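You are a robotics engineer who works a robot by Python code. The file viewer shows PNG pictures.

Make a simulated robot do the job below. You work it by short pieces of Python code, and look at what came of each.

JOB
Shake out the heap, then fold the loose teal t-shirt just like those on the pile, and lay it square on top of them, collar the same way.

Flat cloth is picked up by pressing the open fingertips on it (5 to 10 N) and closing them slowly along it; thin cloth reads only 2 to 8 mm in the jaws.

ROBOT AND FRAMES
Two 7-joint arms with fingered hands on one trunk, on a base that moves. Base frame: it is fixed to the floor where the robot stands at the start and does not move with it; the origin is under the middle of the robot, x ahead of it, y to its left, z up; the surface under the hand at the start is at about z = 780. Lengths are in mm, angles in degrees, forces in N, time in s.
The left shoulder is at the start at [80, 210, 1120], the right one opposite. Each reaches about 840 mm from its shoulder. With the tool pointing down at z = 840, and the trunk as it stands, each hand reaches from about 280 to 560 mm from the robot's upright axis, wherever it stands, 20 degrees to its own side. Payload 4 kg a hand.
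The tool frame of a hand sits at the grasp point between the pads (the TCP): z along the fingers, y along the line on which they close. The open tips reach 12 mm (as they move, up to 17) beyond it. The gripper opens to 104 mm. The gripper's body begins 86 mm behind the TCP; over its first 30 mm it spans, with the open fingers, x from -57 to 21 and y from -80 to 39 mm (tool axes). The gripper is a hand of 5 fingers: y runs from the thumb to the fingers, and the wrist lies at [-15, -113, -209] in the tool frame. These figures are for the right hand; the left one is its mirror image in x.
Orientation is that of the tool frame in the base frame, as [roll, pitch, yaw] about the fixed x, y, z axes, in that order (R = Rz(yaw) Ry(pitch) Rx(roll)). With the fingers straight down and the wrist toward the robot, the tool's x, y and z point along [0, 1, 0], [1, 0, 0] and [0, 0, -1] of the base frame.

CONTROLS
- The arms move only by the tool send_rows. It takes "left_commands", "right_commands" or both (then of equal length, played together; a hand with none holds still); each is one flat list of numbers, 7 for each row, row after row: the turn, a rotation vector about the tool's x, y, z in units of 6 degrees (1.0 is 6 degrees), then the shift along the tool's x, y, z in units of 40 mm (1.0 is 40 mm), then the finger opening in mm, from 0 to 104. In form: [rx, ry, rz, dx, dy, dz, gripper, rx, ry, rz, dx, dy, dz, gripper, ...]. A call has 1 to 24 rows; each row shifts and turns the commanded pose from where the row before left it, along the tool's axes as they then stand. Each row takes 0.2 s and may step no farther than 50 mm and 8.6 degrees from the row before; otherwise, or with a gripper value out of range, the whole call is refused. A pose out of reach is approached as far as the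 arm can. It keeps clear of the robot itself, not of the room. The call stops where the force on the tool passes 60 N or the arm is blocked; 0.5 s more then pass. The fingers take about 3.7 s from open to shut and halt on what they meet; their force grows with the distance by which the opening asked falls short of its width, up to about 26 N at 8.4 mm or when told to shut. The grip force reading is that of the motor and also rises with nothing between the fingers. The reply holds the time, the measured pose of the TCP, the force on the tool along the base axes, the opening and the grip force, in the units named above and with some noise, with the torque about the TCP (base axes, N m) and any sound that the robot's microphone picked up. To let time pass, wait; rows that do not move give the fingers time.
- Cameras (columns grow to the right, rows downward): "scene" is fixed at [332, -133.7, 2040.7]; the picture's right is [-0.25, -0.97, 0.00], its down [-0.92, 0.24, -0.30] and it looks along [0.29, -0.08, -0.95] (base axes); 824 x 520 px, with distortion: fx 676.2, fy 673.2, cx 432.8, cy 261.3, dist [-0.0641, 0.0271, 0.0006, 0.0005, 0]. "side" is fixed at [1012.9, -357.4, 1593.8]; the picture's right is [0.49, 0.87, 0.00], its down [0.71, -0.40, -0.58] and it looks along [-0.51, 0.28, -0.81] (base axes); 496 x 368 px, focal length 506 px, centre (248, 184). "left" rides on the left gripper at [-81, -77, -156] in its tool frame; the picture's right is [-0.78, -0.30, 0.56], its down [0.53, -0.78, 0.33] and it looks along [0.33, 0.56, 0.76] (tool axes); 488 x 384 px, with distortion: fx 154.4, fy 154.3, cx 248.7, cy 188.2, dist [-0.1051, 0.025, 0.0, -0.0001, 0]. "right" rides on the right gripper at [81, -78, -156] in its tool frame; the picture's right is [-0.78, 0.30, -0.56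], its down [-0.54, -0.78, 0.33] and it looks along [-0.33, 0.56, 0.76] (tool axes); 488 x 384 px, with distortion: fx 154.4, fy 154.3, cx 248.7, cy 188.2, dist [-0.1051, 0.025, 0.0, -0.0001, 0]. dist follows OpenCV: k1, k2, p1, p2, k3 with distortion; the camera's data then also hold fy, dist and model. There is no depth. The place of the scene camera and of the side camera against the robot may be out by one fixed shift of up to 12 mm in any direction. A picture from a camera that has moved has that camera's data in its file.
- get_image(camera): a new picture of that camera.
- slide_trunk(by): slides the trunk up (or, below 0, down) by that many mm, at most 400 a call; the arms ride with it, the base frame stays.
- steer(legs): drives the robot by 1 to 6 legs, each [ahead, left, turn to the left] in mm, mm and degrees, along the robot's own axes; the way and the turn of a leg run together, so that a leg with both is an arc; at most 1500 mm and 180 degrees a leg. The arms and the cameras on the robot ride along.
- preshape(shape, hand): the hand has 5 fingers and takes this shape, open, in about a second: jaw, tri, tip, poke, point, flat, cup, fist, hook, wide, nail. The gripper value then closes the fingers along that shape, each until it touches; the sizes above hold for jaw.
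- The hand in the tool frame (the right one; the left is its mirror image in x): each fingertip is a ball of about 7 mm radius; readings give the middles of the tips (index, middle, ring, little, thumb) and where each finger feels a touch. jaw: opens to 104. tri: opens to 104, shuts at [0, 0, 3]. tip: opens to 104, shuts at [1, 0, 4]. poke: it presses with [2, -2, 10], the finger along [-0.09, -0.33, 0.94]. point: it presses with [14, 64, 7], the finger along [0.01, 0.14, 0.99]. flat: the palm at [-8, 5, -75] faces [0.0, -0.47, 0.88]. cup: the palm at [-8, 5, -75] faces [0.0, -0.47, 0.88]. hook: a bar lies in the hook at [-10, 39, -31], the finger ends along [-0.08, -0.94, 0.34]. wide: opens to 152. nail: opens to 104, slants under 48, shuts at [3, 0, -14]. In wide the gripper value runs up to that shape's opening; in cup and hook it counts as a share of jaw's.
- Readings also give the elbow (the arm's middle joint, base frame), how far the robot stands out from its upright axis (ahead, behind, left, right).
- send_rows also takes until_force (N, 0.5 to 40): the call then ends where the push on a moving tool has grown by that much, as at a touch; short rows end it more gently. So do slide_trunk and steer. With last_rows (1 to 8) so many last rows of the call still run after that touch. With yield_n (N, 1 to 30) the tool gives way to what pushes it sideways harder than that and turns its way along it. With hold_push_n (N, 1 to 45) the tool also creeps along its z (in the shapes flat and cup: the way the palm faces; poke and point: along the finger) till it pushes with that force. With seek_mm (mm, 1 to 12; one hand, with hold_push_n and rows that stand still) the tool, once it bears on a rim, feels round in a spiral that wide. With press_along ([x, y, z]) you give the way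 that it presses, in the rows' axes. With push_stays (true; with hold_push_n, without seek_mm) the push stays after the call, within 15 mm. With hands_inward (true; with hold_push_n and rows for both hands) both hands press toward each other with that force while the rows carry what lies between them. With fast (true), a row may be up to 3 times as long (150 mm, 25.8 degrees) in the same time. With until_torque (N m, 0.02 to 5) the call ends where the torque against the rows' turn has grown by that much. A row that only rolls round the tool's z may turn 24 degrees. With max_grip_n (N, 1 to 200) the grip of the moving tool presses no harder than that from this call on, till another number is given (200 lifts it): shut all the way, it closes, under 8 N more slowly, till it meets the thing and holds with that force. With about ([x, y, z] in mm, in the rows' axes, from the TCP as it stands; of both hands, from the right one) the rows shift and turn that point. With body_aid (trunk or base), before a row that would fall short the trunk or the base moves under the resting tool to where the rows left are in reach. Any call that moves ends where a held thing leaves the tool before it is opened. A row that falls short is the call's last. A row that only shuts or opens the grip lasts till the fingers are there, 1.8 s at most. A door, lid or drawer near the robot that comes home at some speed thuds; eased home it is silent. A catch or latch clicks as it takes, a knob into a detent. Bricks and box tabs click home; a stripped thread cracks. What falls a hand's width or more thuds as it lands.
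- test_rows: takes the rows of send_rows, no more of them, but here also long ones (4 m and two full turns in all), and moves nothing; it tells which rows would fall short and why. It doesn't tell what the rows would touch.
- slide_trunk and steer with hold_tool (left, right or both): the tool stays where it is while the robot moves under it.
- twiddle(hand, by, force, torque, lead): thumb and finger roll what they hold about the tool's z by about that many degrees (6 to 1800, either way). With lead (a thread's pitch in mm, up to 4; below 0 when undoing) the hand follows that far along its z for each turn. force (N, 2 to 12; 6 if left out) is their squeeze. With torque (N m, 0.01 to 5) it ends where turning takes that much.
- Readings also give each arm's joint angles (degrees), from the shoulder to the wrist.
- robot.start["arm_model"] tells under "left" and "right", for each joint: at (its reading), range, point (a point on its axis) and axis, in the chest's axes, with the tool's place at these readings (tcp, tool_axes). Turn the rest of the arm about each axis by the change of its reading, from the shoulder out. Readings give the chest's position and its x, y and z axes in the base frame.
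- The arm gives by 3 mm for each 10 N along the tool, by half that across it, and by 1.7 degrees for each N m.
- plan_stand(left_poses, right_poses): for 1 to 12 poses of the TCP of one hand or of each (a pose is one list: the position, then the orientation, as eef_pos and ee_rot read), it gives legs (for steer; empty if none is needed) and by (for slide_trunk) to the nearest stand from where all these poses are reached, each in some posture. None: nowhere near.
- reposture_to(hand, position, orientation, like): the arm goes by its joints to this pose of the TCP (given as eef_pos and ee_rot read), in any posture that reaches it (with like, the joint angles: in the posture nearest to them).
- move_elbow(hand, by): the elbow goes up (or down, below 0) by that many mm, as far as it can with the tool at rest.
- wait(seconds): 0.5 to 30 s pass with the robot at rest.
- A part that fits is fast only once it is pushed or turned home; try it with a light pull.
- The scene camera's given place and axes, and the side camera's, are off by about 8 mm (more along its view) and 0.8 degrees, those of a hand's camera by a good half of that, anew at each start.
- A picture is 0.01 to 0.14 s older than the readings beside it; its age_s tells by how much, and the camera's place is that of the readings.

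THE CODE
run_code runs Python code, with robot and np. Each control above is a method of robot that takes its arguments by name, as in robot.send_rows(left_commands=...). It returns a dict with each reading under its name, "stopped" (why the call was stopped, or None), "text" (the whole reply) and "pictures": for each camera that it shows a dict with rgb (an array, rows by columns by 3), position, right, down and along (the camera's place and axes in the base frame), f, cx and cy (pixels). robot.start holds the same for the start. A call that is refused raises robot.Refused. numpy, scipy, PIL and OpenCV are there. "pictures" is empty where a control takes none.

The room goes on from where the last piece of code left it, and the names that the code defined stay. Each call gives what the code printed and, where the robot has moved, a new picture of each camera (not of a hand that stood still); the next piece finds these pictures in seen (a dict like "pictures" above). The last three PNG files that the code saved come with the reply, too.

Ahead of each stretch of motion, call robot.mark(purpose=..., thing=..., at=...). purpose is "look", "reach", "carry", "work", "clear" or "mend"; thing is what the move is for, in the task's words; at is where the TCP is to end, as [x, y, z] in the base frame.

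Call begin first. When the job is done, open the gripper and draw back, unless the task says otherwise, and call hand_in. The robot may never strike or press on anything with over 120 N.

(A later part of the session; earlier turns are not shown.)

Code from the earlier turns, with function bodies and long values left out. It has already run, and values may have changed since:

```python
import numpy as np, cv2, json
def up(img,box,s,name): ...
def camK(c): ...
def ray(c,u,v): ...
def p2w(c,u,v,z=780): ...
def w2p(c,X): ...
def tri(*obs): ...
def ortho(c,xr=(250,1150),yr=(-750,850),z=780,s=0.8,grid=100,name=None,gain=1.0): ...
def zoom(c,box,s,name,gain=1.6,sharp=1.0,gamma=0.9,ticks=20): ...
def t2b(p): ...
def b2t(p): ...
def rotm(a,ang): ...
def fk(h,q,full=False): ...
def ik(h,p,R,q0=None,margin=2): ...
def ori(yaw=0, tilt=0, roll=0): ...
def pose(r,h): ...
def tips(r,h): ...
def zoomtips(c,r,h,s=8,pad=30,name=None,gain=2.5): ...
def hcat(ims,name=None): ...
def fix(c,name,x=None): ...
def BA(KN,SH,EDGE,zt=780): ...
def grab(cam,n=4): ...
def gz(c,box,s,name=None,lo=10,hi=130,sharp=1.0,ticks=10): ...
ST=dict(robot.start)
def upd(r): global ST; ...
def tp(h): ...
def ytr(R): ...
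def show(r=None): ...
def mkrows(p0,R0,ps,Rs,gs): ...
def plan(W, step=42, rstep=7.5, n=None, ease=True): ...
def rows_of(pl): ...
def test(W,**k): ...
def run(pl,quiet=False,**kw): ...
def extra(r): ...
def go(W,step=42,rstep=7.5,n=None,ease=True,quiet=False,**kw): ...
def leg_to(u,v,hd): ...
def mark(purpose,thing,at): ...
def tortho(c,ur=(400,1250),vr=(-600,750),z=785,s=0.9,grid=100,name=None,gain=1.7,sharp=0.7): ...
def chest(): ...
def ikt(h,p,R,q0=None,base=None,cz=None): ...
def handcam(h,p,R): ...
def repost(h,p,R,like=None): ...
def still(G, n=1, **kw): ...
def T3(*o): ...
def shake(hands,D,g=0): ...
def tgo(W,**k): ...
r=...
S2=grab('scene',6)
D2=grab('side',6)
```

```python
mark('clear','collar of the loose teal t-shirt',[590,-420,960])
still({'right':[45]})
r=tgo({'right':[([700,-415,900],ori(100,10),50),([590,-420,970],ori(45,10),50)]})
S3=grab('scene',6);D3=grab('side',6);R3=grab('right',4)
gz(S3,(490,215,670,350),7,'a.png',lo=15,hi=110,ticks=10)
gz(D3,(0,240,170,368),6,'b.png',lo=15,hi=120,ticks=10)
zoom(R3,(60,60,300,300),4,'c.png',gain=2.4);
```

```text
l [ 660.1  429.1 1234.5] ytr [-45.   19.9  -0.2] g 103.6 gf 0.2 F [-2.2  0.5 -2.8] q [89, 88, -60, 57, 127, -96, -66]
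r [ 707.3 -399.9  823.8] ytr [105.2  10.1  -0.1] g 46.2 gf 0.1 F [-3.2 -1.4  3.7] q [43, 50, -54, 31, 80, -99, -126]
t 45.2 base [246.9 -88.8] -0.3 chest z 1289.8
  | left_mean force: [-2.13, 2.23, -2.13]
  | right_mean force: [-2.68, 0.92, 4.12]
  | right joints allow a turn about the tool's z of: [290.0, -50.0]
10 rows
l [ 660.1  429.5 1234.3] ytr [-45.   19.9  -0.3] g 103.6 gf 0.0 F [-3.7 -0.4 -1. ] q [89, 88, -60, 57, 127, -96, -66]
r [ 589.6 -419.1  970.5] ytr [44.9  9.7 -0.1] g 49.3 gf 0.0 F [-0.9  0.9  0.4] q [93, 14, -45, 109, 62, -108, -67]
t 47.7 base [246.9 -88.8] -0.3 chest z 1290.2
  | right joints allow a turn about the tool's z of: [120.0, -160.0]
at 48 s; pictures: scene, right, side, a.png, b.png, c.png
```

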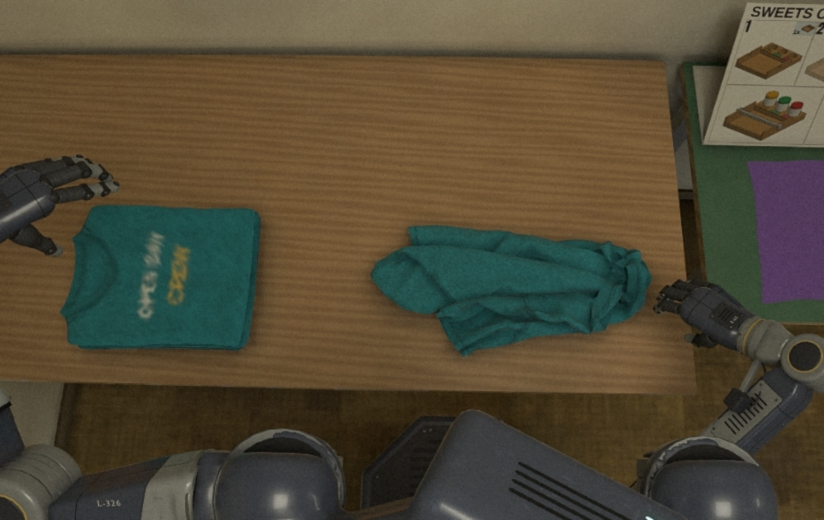

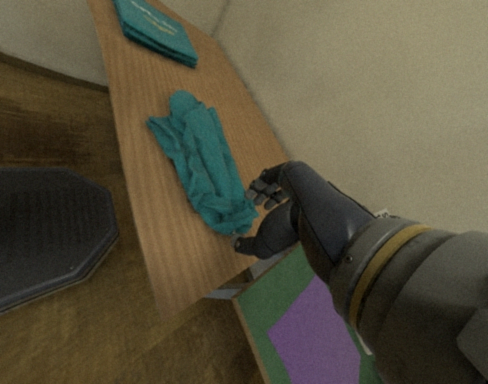

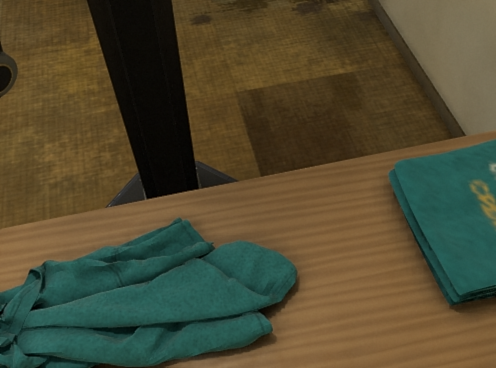

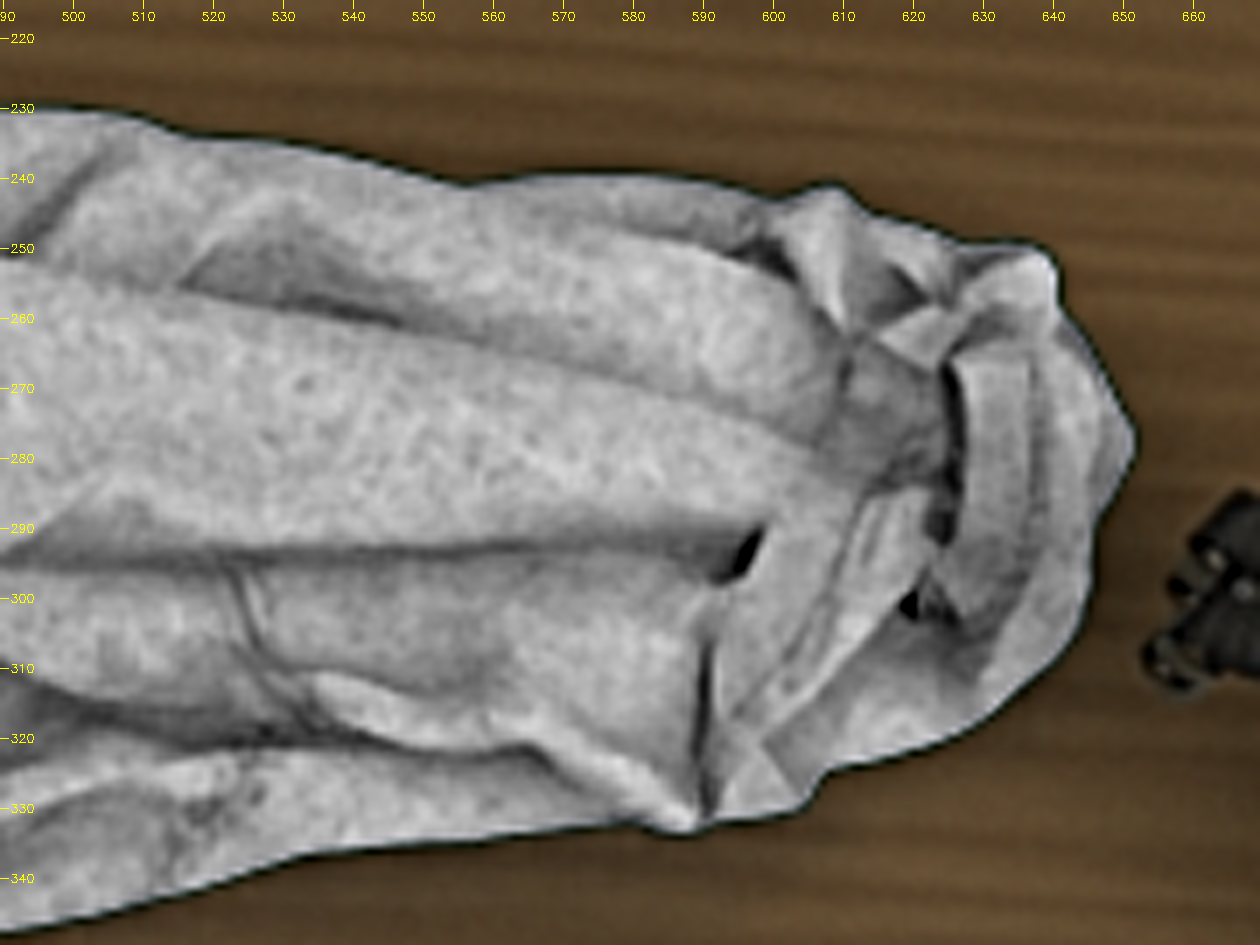

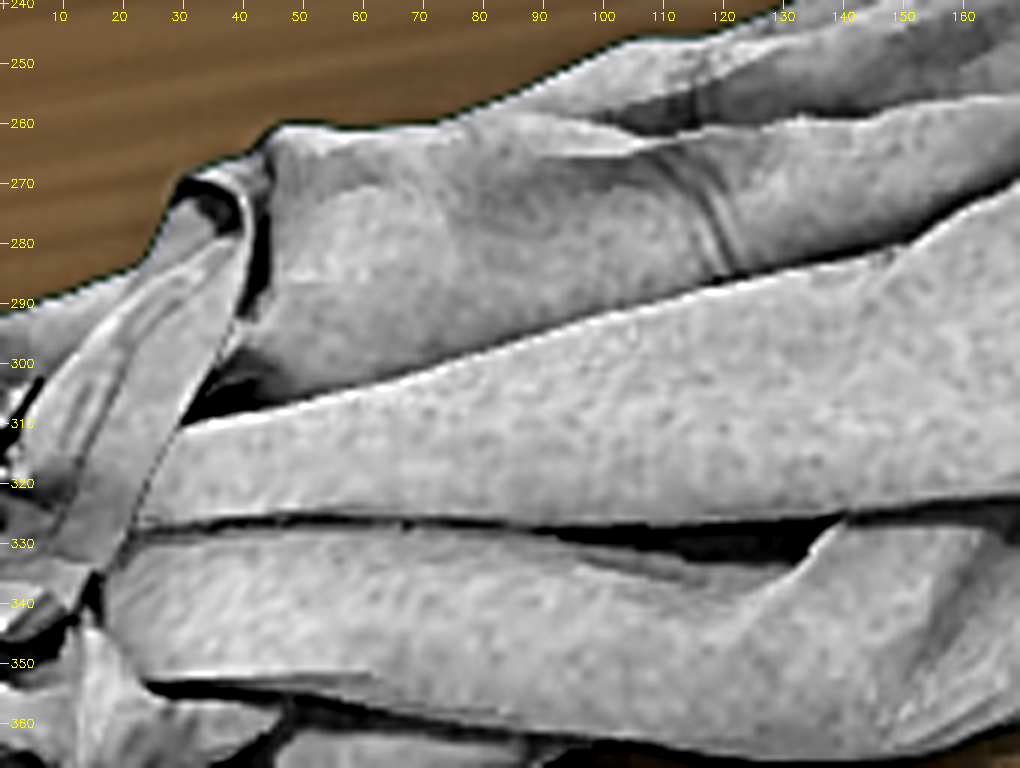

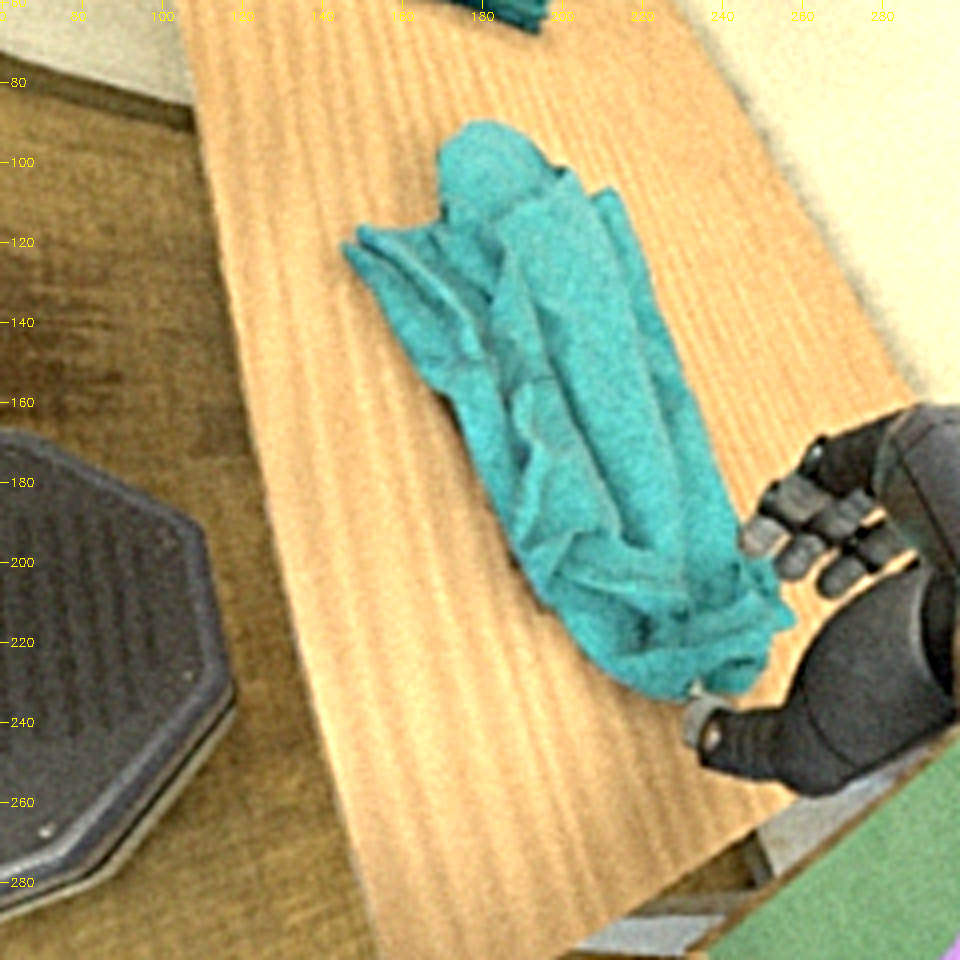

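```python
print('armhole top',T3((S3,531,314),(D3,108,264),(R3,188,157)))
print('armhole far',T3((S3,523,296),(D3,122,285),(R3,197,155)))
print('armhole near',T3((S3,522,325),(D3,116,252),(R3,180,150)))
print('mid seam',T3((S3,565,319),(D3,75,260),(R3,193,176)))
print('neck',T3((S3,588,331),(D3,46,261)))
print('cuff a',T3((S3,435,312),(D3,211,242)),'b',T3((S3,463,355),(D3,178,218),(R3,145,121)),T3((S3,458,349),(D3,186,220),(R3,150,117)))
print('l neck',T3((S3,610,262),(D3,14,342)))
for cz in (1290,1200):
  for o in [(0,0),(20,0),(-20,0)]: print(cz,o,ikt('right',[635,-205,815],ori(*o),cz=cz))
```

```text
armhole top ([636.0, -210.0, 812.0], [3.8, 2.8, 1.9])
armhole far ([673.0, -195.0, 799.0], [2.1, 1.3, 1.4])
armhole near ([617.0, -194.0, 816.0], [4.7, 3.3, 2.3])
mid seam ([624.0, -268.0, 823.0], [2.2, 6.3, 5.7])
neck ([606.0, -311.0, 817.0], [1.2, 1.2])
cuff a ([637.0, -32.0, 816.0], [3.6, 3.6]) b ([562.0, -83.0, 793.0], [1.6, 1.6, 2.3]) ([574.0, -72.0, 798.0], [1.8, 2.4, 3.6])
l neck ([738.0, -358.0, 824.0], [1.1, 1.1])
1290 (0, 0) (array([ 56., -29., -51., 103., -17., -48.,  -9.]), np.float64(0.0), array([ 224., -178., 1034.]))
1290 (20, 0) (array([ 72., -32., -52., 103.,   3., -57., -51.]), np.float64(0.0), array([ 256., -143., 1043.]))
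1290 (-20, 0) (array([ 68., -40., -58., 100., -43., -42.,  15.]), np.float64(0.0), array([ 232., -119., 1068.]))
1200 (0, 0) (array([ 57., -25., -62., 118., -20., -67.,  -4.]), np.float64(0.0), array([ 236., -194.,  933.]))
1200 (20, 0) (array([ 66., -24., -62., 118.,  -1., -73., -33.]), np.float64(0.0), array([ 257., -189.,  929.]))
1200 (-20, 0) (array([ 58., -26., -71., 114., -40., -71.,  25.]), np.float64(0.0), array([ 237., -195.,  932.]))
at 48 s; pictures: none, as the robot has not moved
```

```python
mark('reach','shoulder of the loose teal t-shirt',[640,-205,803])
r=tgo({'right':[([630,-260,920],ori(20,3),38),([640,-205,850],ori(10,0),38)]},step=35)
if r:
    R4=grab('right',3);D4=grab('side',3)
    hcat([zoom(R4,(150,130,320,300),4,None,gain=2.4),zoom(D4,(20,170,200,340),4,None,gain=2.2)],'a.png')
    print(w2p(R4,t2b([[636,-210,812],[617,-194,816],[673,-195,799]])))
```

```text
8 rows
l [ 660.1  429.4 1234.4] ytr [-45.   19.9  -0.2] g 103.6 gf 0.1 F [-3.   0.2 -2.2] q [89, 88, -60, 58, 127, -96, -66]
r [ 640.8 -204.2  850.2] ytr [ 9.9 -0.   0.3] g 37.4 gf 0.0 F [ 0.2 -0.9  0.2] q [74, -38, -56, 109, -8, -56, -39]
t 49.7 base [246.9 -88.8] -0.3 chest z 1290.3
  | right joints allow a turn about the tool's z of: [40.0, -230.0]
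[[232.8 227.7]
 [218.2 231.8]
 [233.2 204.4]]
at 50 s; pictures: scene, right, side, a.png
```

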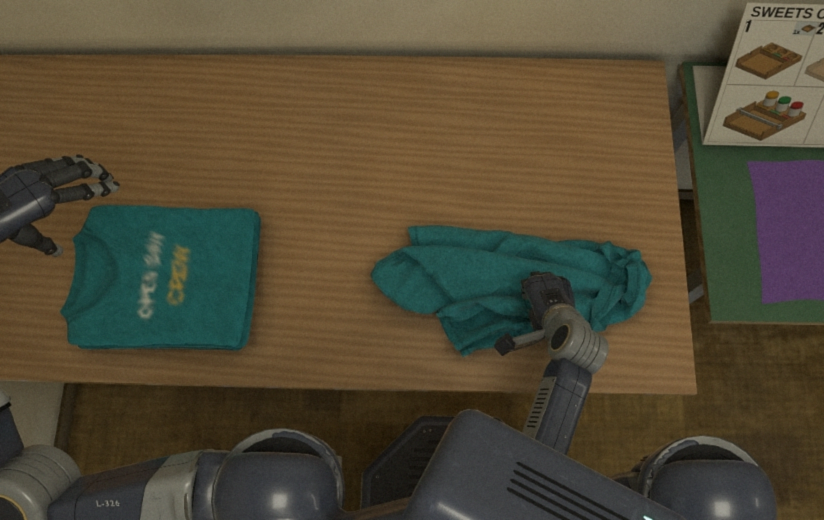

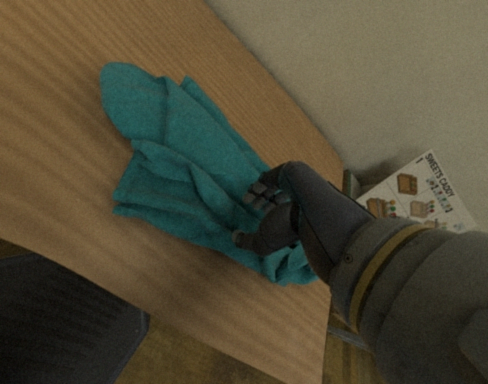

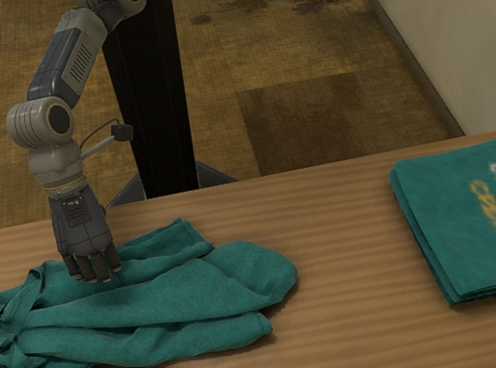

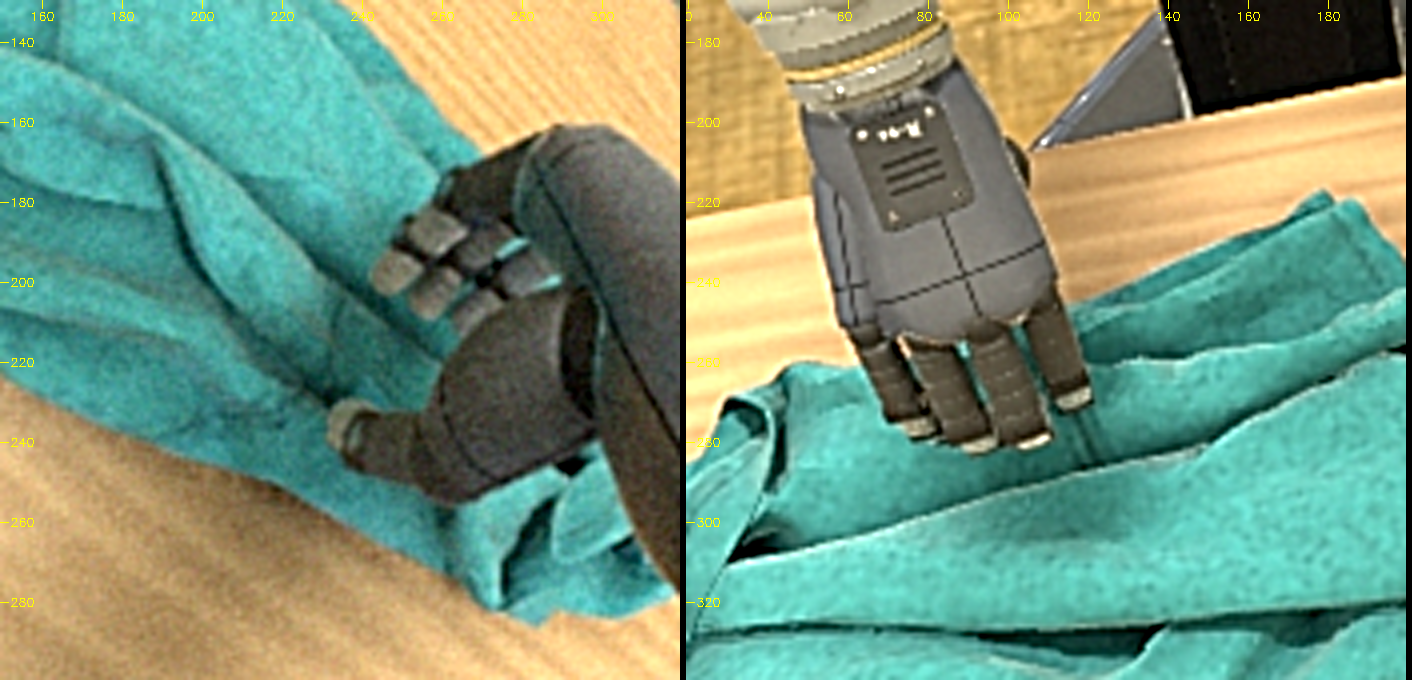

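```python
r=go({'right':[([638,-205,815],ori(10,0),38)]},step=20,quiet=True)
r=go({'right':[([638,-205,799],ori(10,0),38)]},step=5,ease=False,until_force=6)
r=still({'right':[30,22,15,8,0,0,0]})
R4=grab('right',3)
zoom(R4,(150,130,320,300),5,'a.png',gain=2.4);
```

```text
4 rows
l [ 660.   429.5 1234.5] ytr [-45.   20.   -0.2] g 103.6 gf 0.1 F [-2.   0.9 -1.3] q [89, 88, -60, 57, 127, -96, -66]
r [ 638.2 -205.4  799.7] ytr [10.   0.   0.2] g 37.4 gf 0.0 F [ 0.  -0.5  2.2] q [71, -36, -51, 101, -3, -48, -42]
t 51.9 base [246.9 -88.8] -0.3 chest z 1290.4
  | right joints allow a turn about the tool's z of: [40.0, -220.0]
l [ 660.   429.5 1234.4] ytr [-45.   20.   -0.3] g 103.6 gf 0.0 F [-2.4 -0.7 -0.9] q [89, 88, -60, 57, 127, -96, -66]
r [ 638.1 -205.4  800. ] ytr [10.   0.   0.2] g 10.8 gf 25.8 F [-1.5 -0.9  1.1] q [71, -36, -51, 101, -3, -48, -42]
t 54.1 base [246.9 -88.8] -0.3 chest z 1290.3
  | left_mean force: [-2.08, 0.02, -0.92]
  | right_mean force: [-0.32, -0.65, 0.87]
  | right joints allow a turn about the tool's z of: [40.0, -220.0]
at 54 s; pictures: scene, right, side, a.png
```

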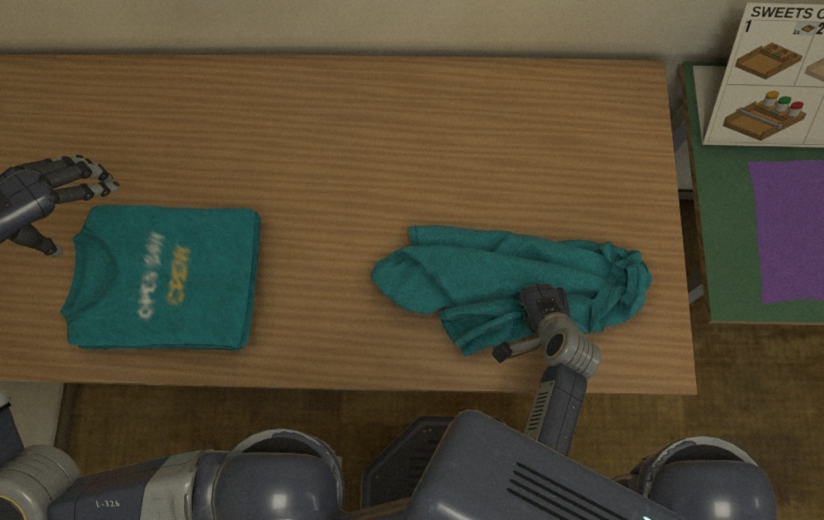

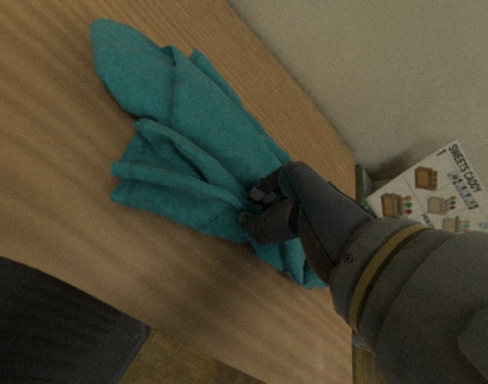

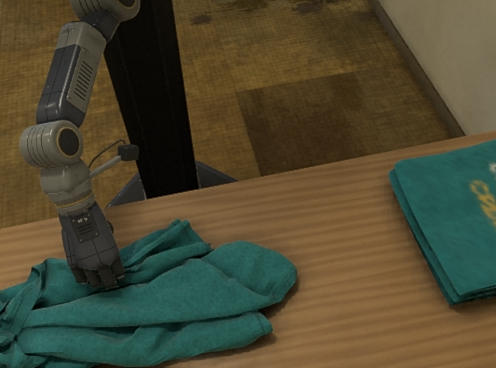

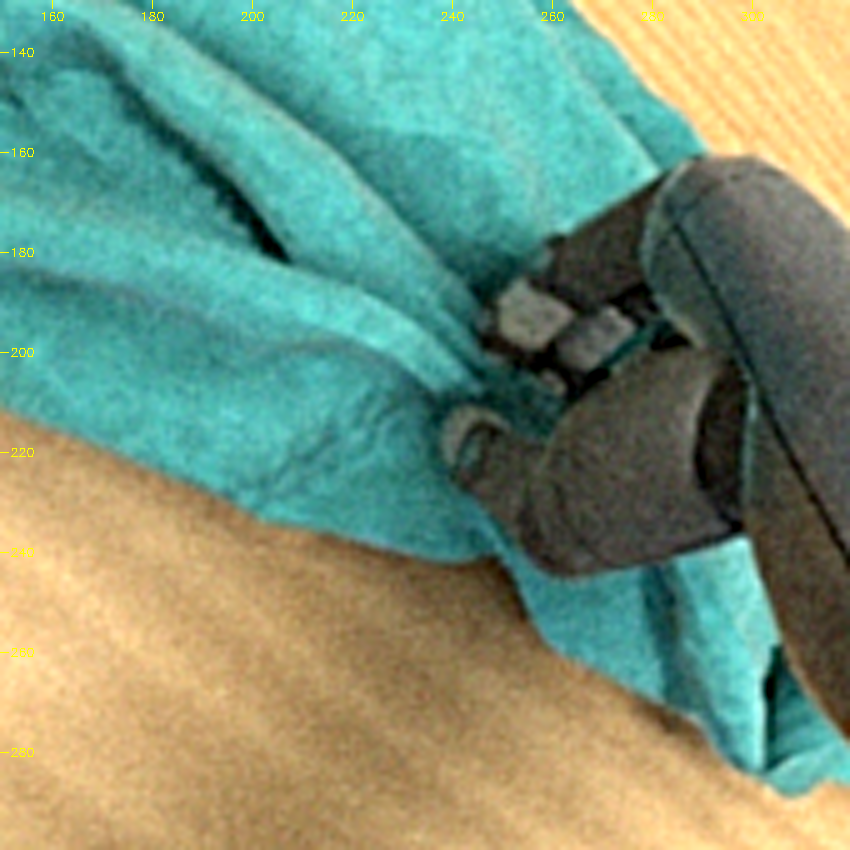

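```python
def simpath(h,pl,base=None,cz=None,q=None):
    q=q if q is not None else ST[h+'_joint angles']
    for p,R in zip(*pl[h][:2]):
        q,e,el=ikt(h,p,R,q,base,cz);print(p.round(),q.astype(int).tolist(),e,el)
W={'right':[([655,-205,950],ori(20,5),0),([700,-190,1200],ori(50,25),0),([720,-150,1440],ori(75,35),0)]}
pl=plan(W,step=40)
simpath('right',{'right':tuple(a[::3] for a in pl['right'])})
print(robot.test_rows(right_commands=rows_of(pl)['right'])['text'])
print(ikt('right',[720,-150,1440],ori(75,35),[30,90,-40,90,80,-80,0]))
```

```text
[ 640. -205.  823.] [72, -35, -53, 104, -3, -52, -42] 0.0 [ 252. -131. 1052.]
[ 654. -205.  942.] [78, -27, -70, 121, -1, -76, -37] 0.0 [ 276. -164. 1026.]
[ 676. -201. 1064.] [105, -45, -90, 130, -2, -96, -62] 20.4 [ 361.  -87. 1080.]
[ 698. -191. 1186.] [105, -64, -102, 136, -12, -98, -74] 75.1 [ 375.  -35. 1155.]
[ 711. -176. 1308.] [105, -64, -116, 137, -6, -96, -65] 136.7 [ 376.  -37. 1151.]
[ 719. -154. 1422.] [105, -64, -123, 136, 5, -88, -56] 193.5 [ 377.  -38. 1149.]
every row is in reach
right fingertips at the last pose, as now bent (base frame): [[652.0, -320.0, 1443.0], [667.0, -331.0, 1443.0], [680.0, -344.0, 1444.0], [688.0, -358.0, 1454.0], [648.0, -337.0, 1438.0]]
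(array([ 27.,  90., -23.,  78., 102., -88., -17.]), np.float64(0.0), array([ 587., -443., 1273.]))
at 55 s; pictures: scene, side
```

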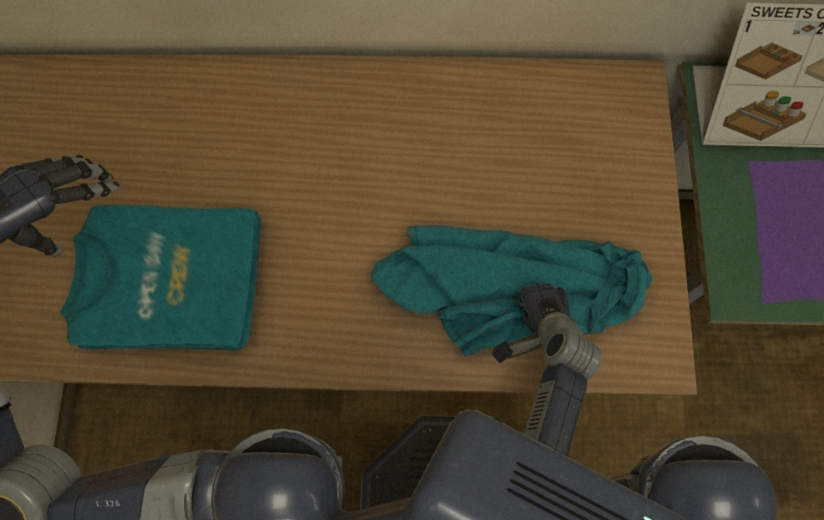

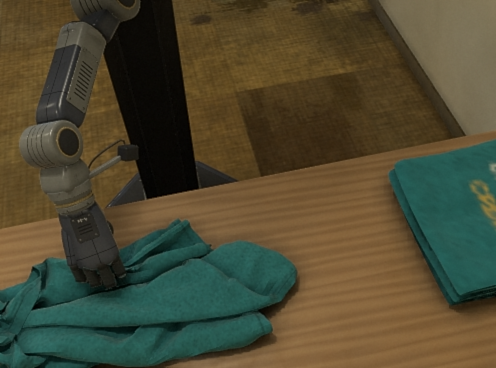

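```python
mark('work','loose teal t-shirt: lift it by one shoulder',[720,-150,1560])
go({'right':[([655,-205,950],ori(20,5),0)]},step=35)
repost('right',[720,-150,1440],ori(75,35),[27,90,-23,78,102,-88,-17])
```

```text
5 rows
l [ 660.   429.6 1234.5] ytr [-45.   20.   -0.3] g 103.6 gf 0.1 F [-1.9  1.2 -2.5] q [89, 88, -60, 57, 127, -96, -66]
r [ 654.3 -204.8  950. ] ytr [20.3  5.1 -0.1] g 4.9 gf 25.5 F [-0.6 -0.9 -1.7] q [80, -29, -72, 122, -2, -77, -40]
t 56.7 base [246.9 -88.8] -0.3 chest z 1290.3
  | right joints allow a turn about the tool's z of: [130.0, -30.0]
l [ 660.1  429.5 1234.3] ytr [-45.   20.   -0.3] g 103.6 gf 0.1 F [-2.5 -0.3 -0.9] q [90, 88, -60, 57, 127, -96, -66]
r [ 720.2 -149.6 1439.6] ytr [74.6 35.1  0.4] g 2.8 gf 25.9 F [-4.  -0.9  0.4] q [29, 91, -25, 79, 104, -86, -16]
t 62.2 base [246.9 -88.8] -0.3 chest z 1290.1
at 62 s; pictures: scene, right, side
```

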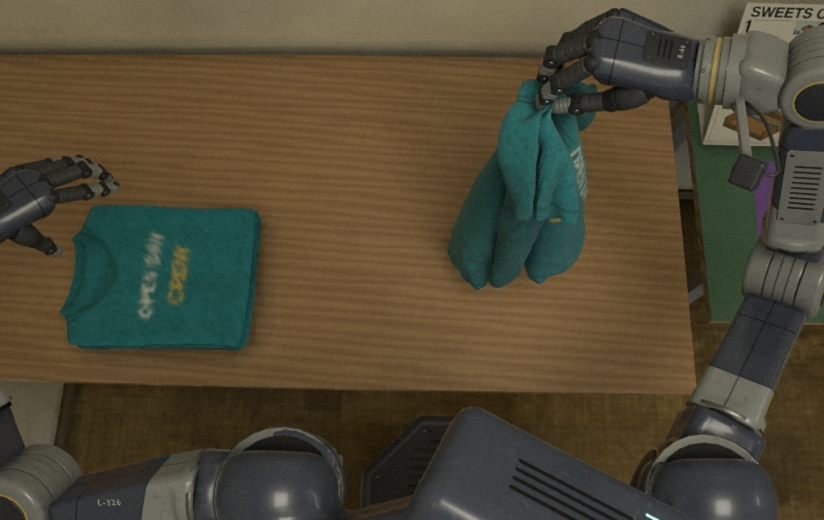

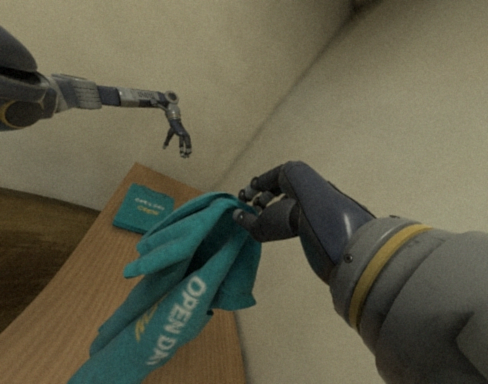

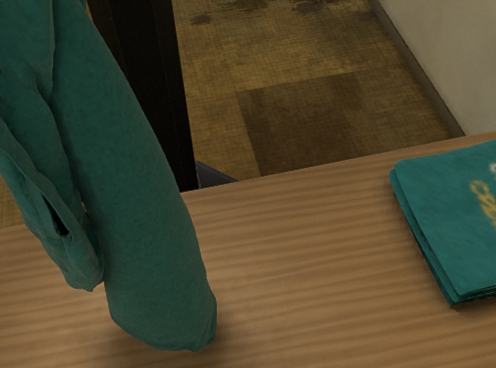

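```python
S5=grab('scene',3);D5=grab('side',4);L5=grab('left',4);R5=grab('right',3)
gz(D5,(0,0,230,368),3,'a.png',lo=10,hi=110,ticks=20)
zoom(L5,(220,0,400,200),5,'b.png',gain=2.4)
hcat([zoom(S5,(435,60,615,300),4,None,gain=2.4),zoom(R5,(60,180,290,384),3,None,gain=2.6)],'c.png');
```

```text
at 67 s; pictures: a.png, b.png, c.png
```

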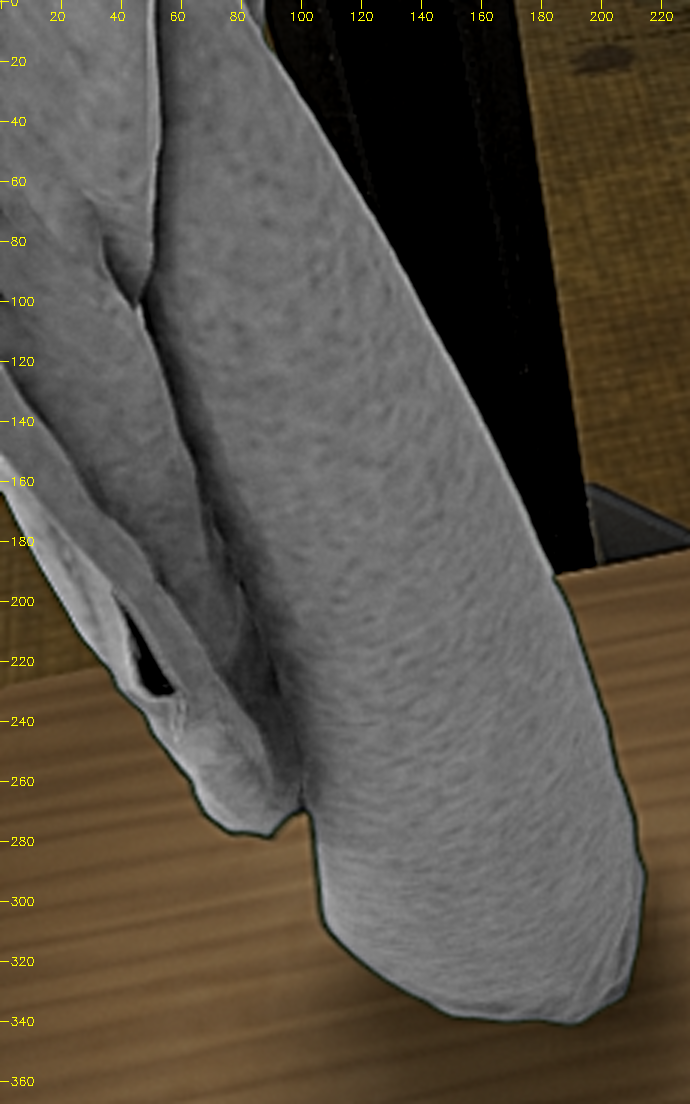

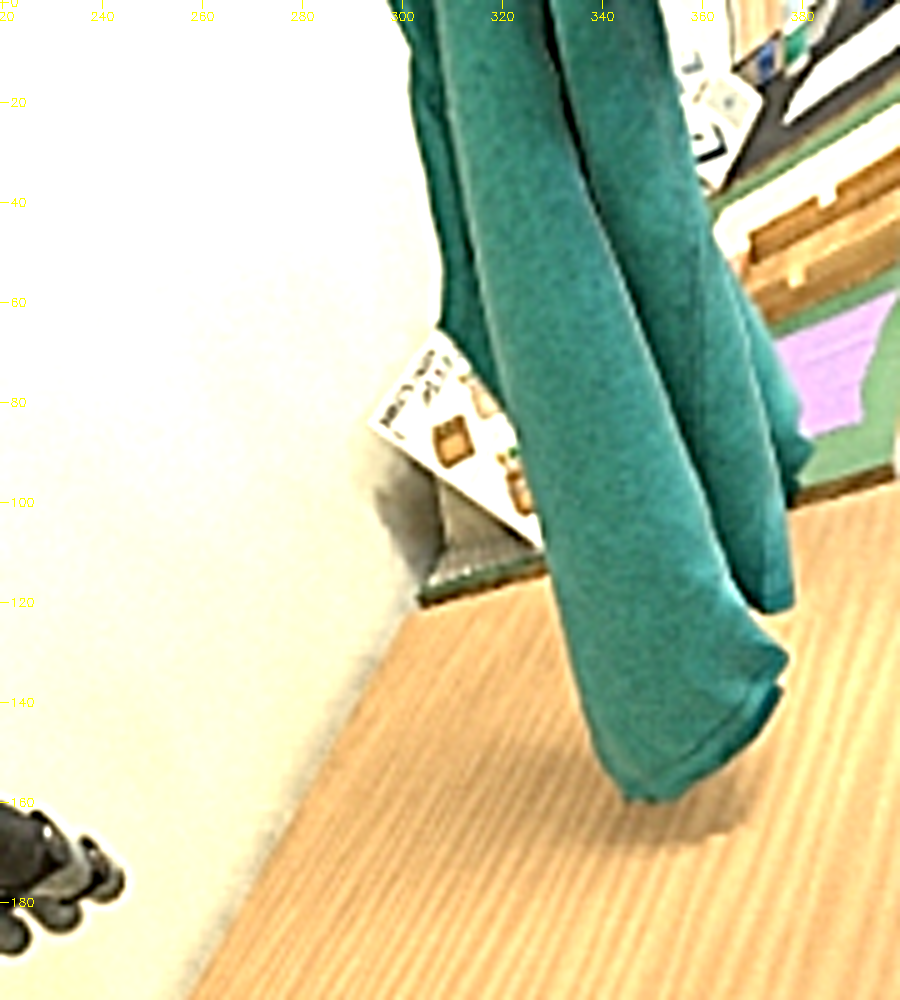

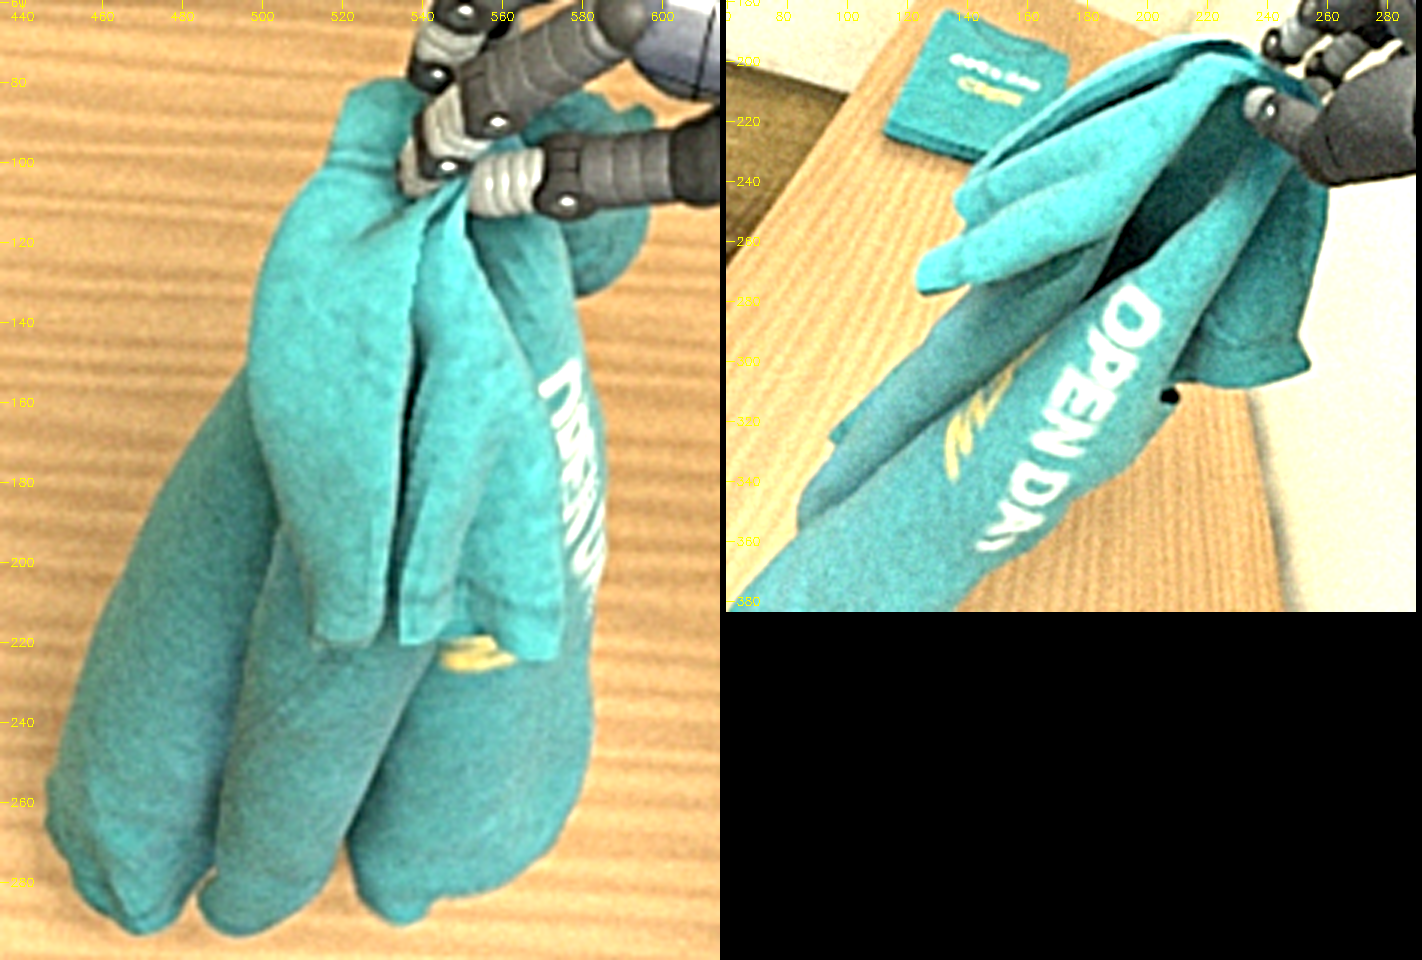

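```python
mark('carry','loose teal t-shirt',[790,0,1530])
r=upd(robot.slide_trunk(by=90))
r=upd(robot.steer(legs=[leg_to(315,75,0)]));show(r);extra(r)
S5=grab('scene',2);D5=grab('side',4);L5=grab('left',3);R5=grab('right',2)
gz(D5,(60,0,400,368),3,'a.png',lo=10,hi=110,ticks=20)
zoom(L5,(220,0,400,200),5,'b.png',gain=2.4);
```

```text
l [ 726.7  594.  1323.2] ytr [-44.9  20.   -0.4] g 103.6 gf 0.0 F [-2.7  0.3 -1.3] q [90, 88, -60, 58, 128, -96, -66]
r [ 788.1   15.4 1529.7] ytr [75.  34.9  0. ] g 2.4 gf 25.6 F [-3.7 -2.   1.5] q [29, 91, -25, 79, 104, -86, -16]
t 71.2 base [313.9  73.5] 0.1 chest z 1379.8
at 73 s; pictures: scene, right, left, side, a.png, b.png
```

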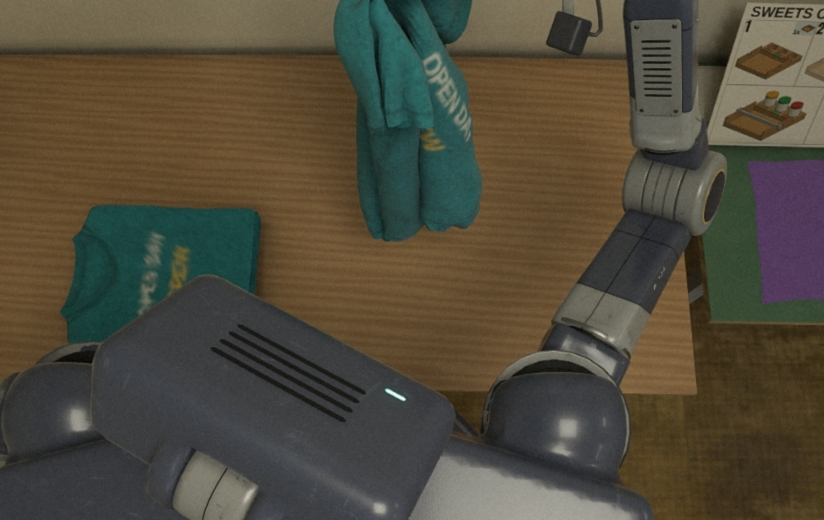

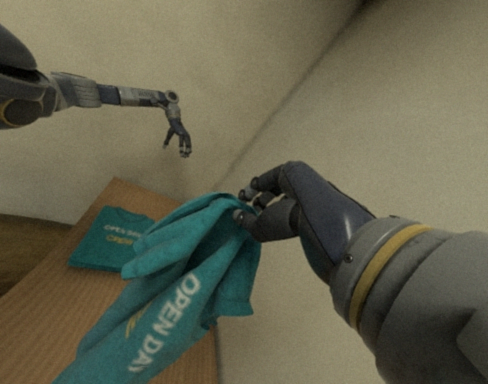

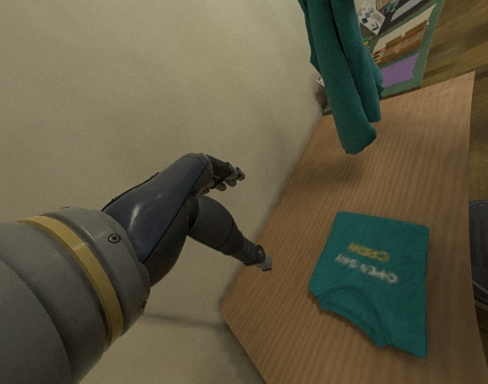

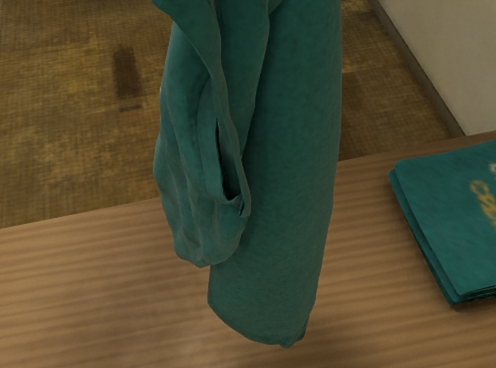

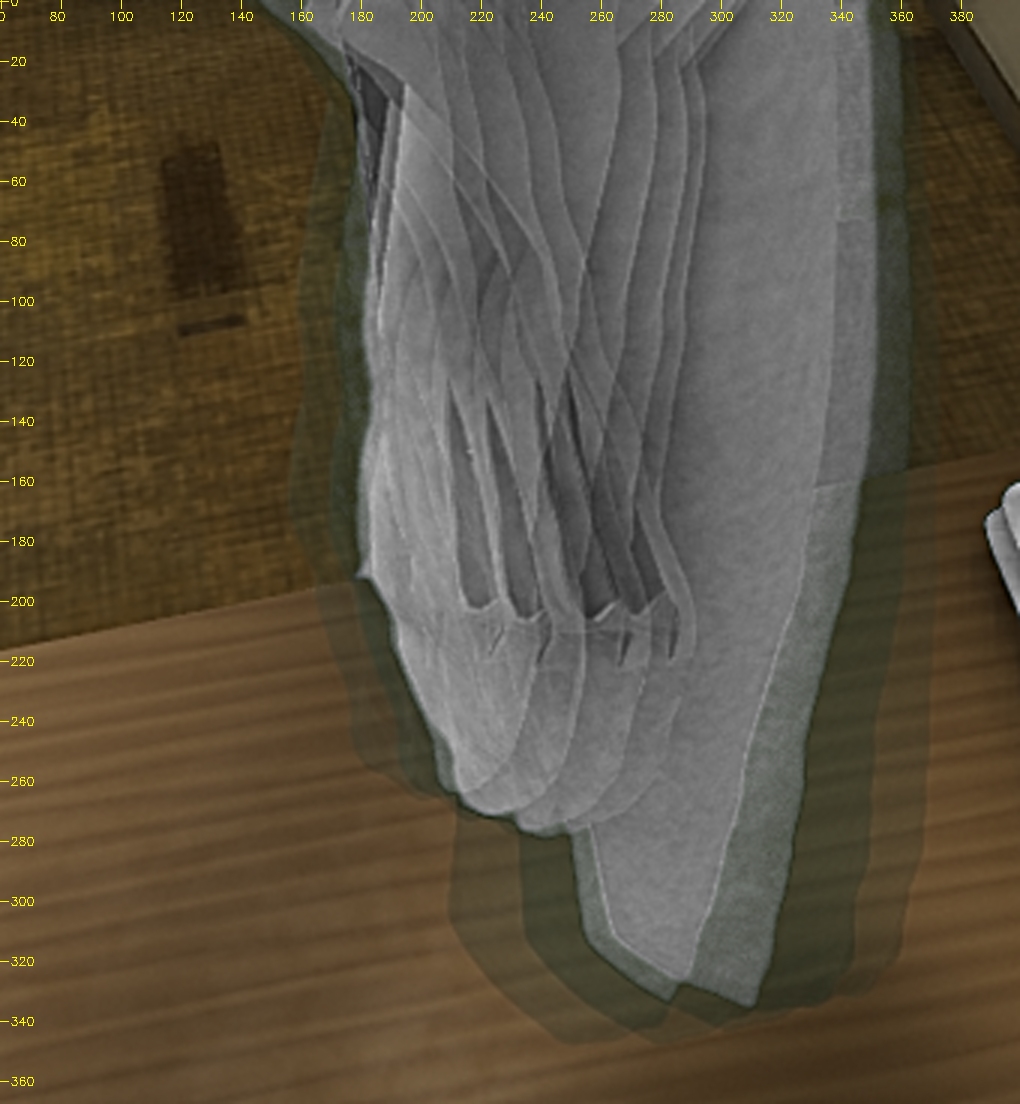

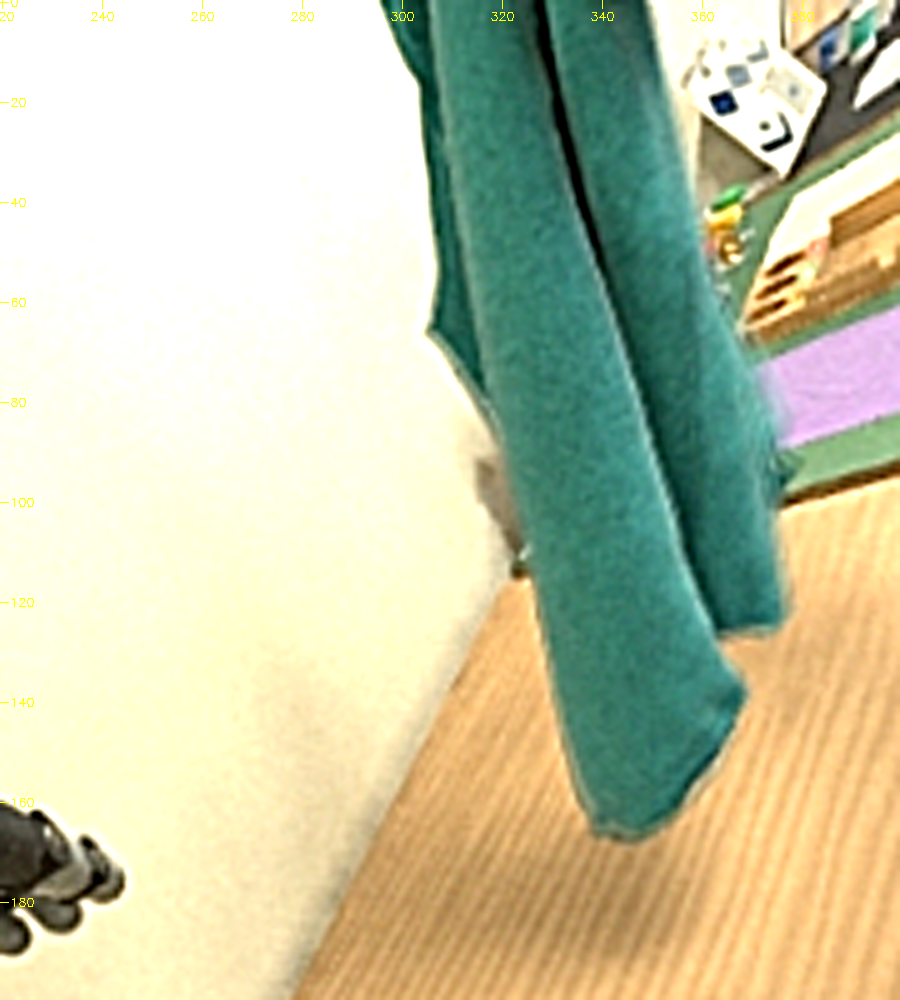

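```python
D5=grab('side',1);L5=grab('left',1);R5=grab('right',1);S5=grab('scene',1)
zoom(D5,(120,0,360,368),3,'a.png',gain=3,sharp=0.5)
zoom(R5,(60,180,290,384),4,'b.png',gain=2.8,sharp=0.3)
for z in (1300,1200,1100,1000,900): print(z,w2p(D5,t2b([[830,-30,z]])),w2p(L5,t2b([[830,-30,z]])))
```

```text
1300 [[228.9 142.1]] [[323.9  51.2]]
1200 [[232.9 215. ]] [[334.   78.6]]
1100 [[235.7 265.5]] [[342.2 101.8]]
1000 [[237.7 302.7]] [[348.9 121.7]]
900 [[239.3 331.1]] [[354.5 138.9]]
at 76 s; pictures: a.png, b.png
```

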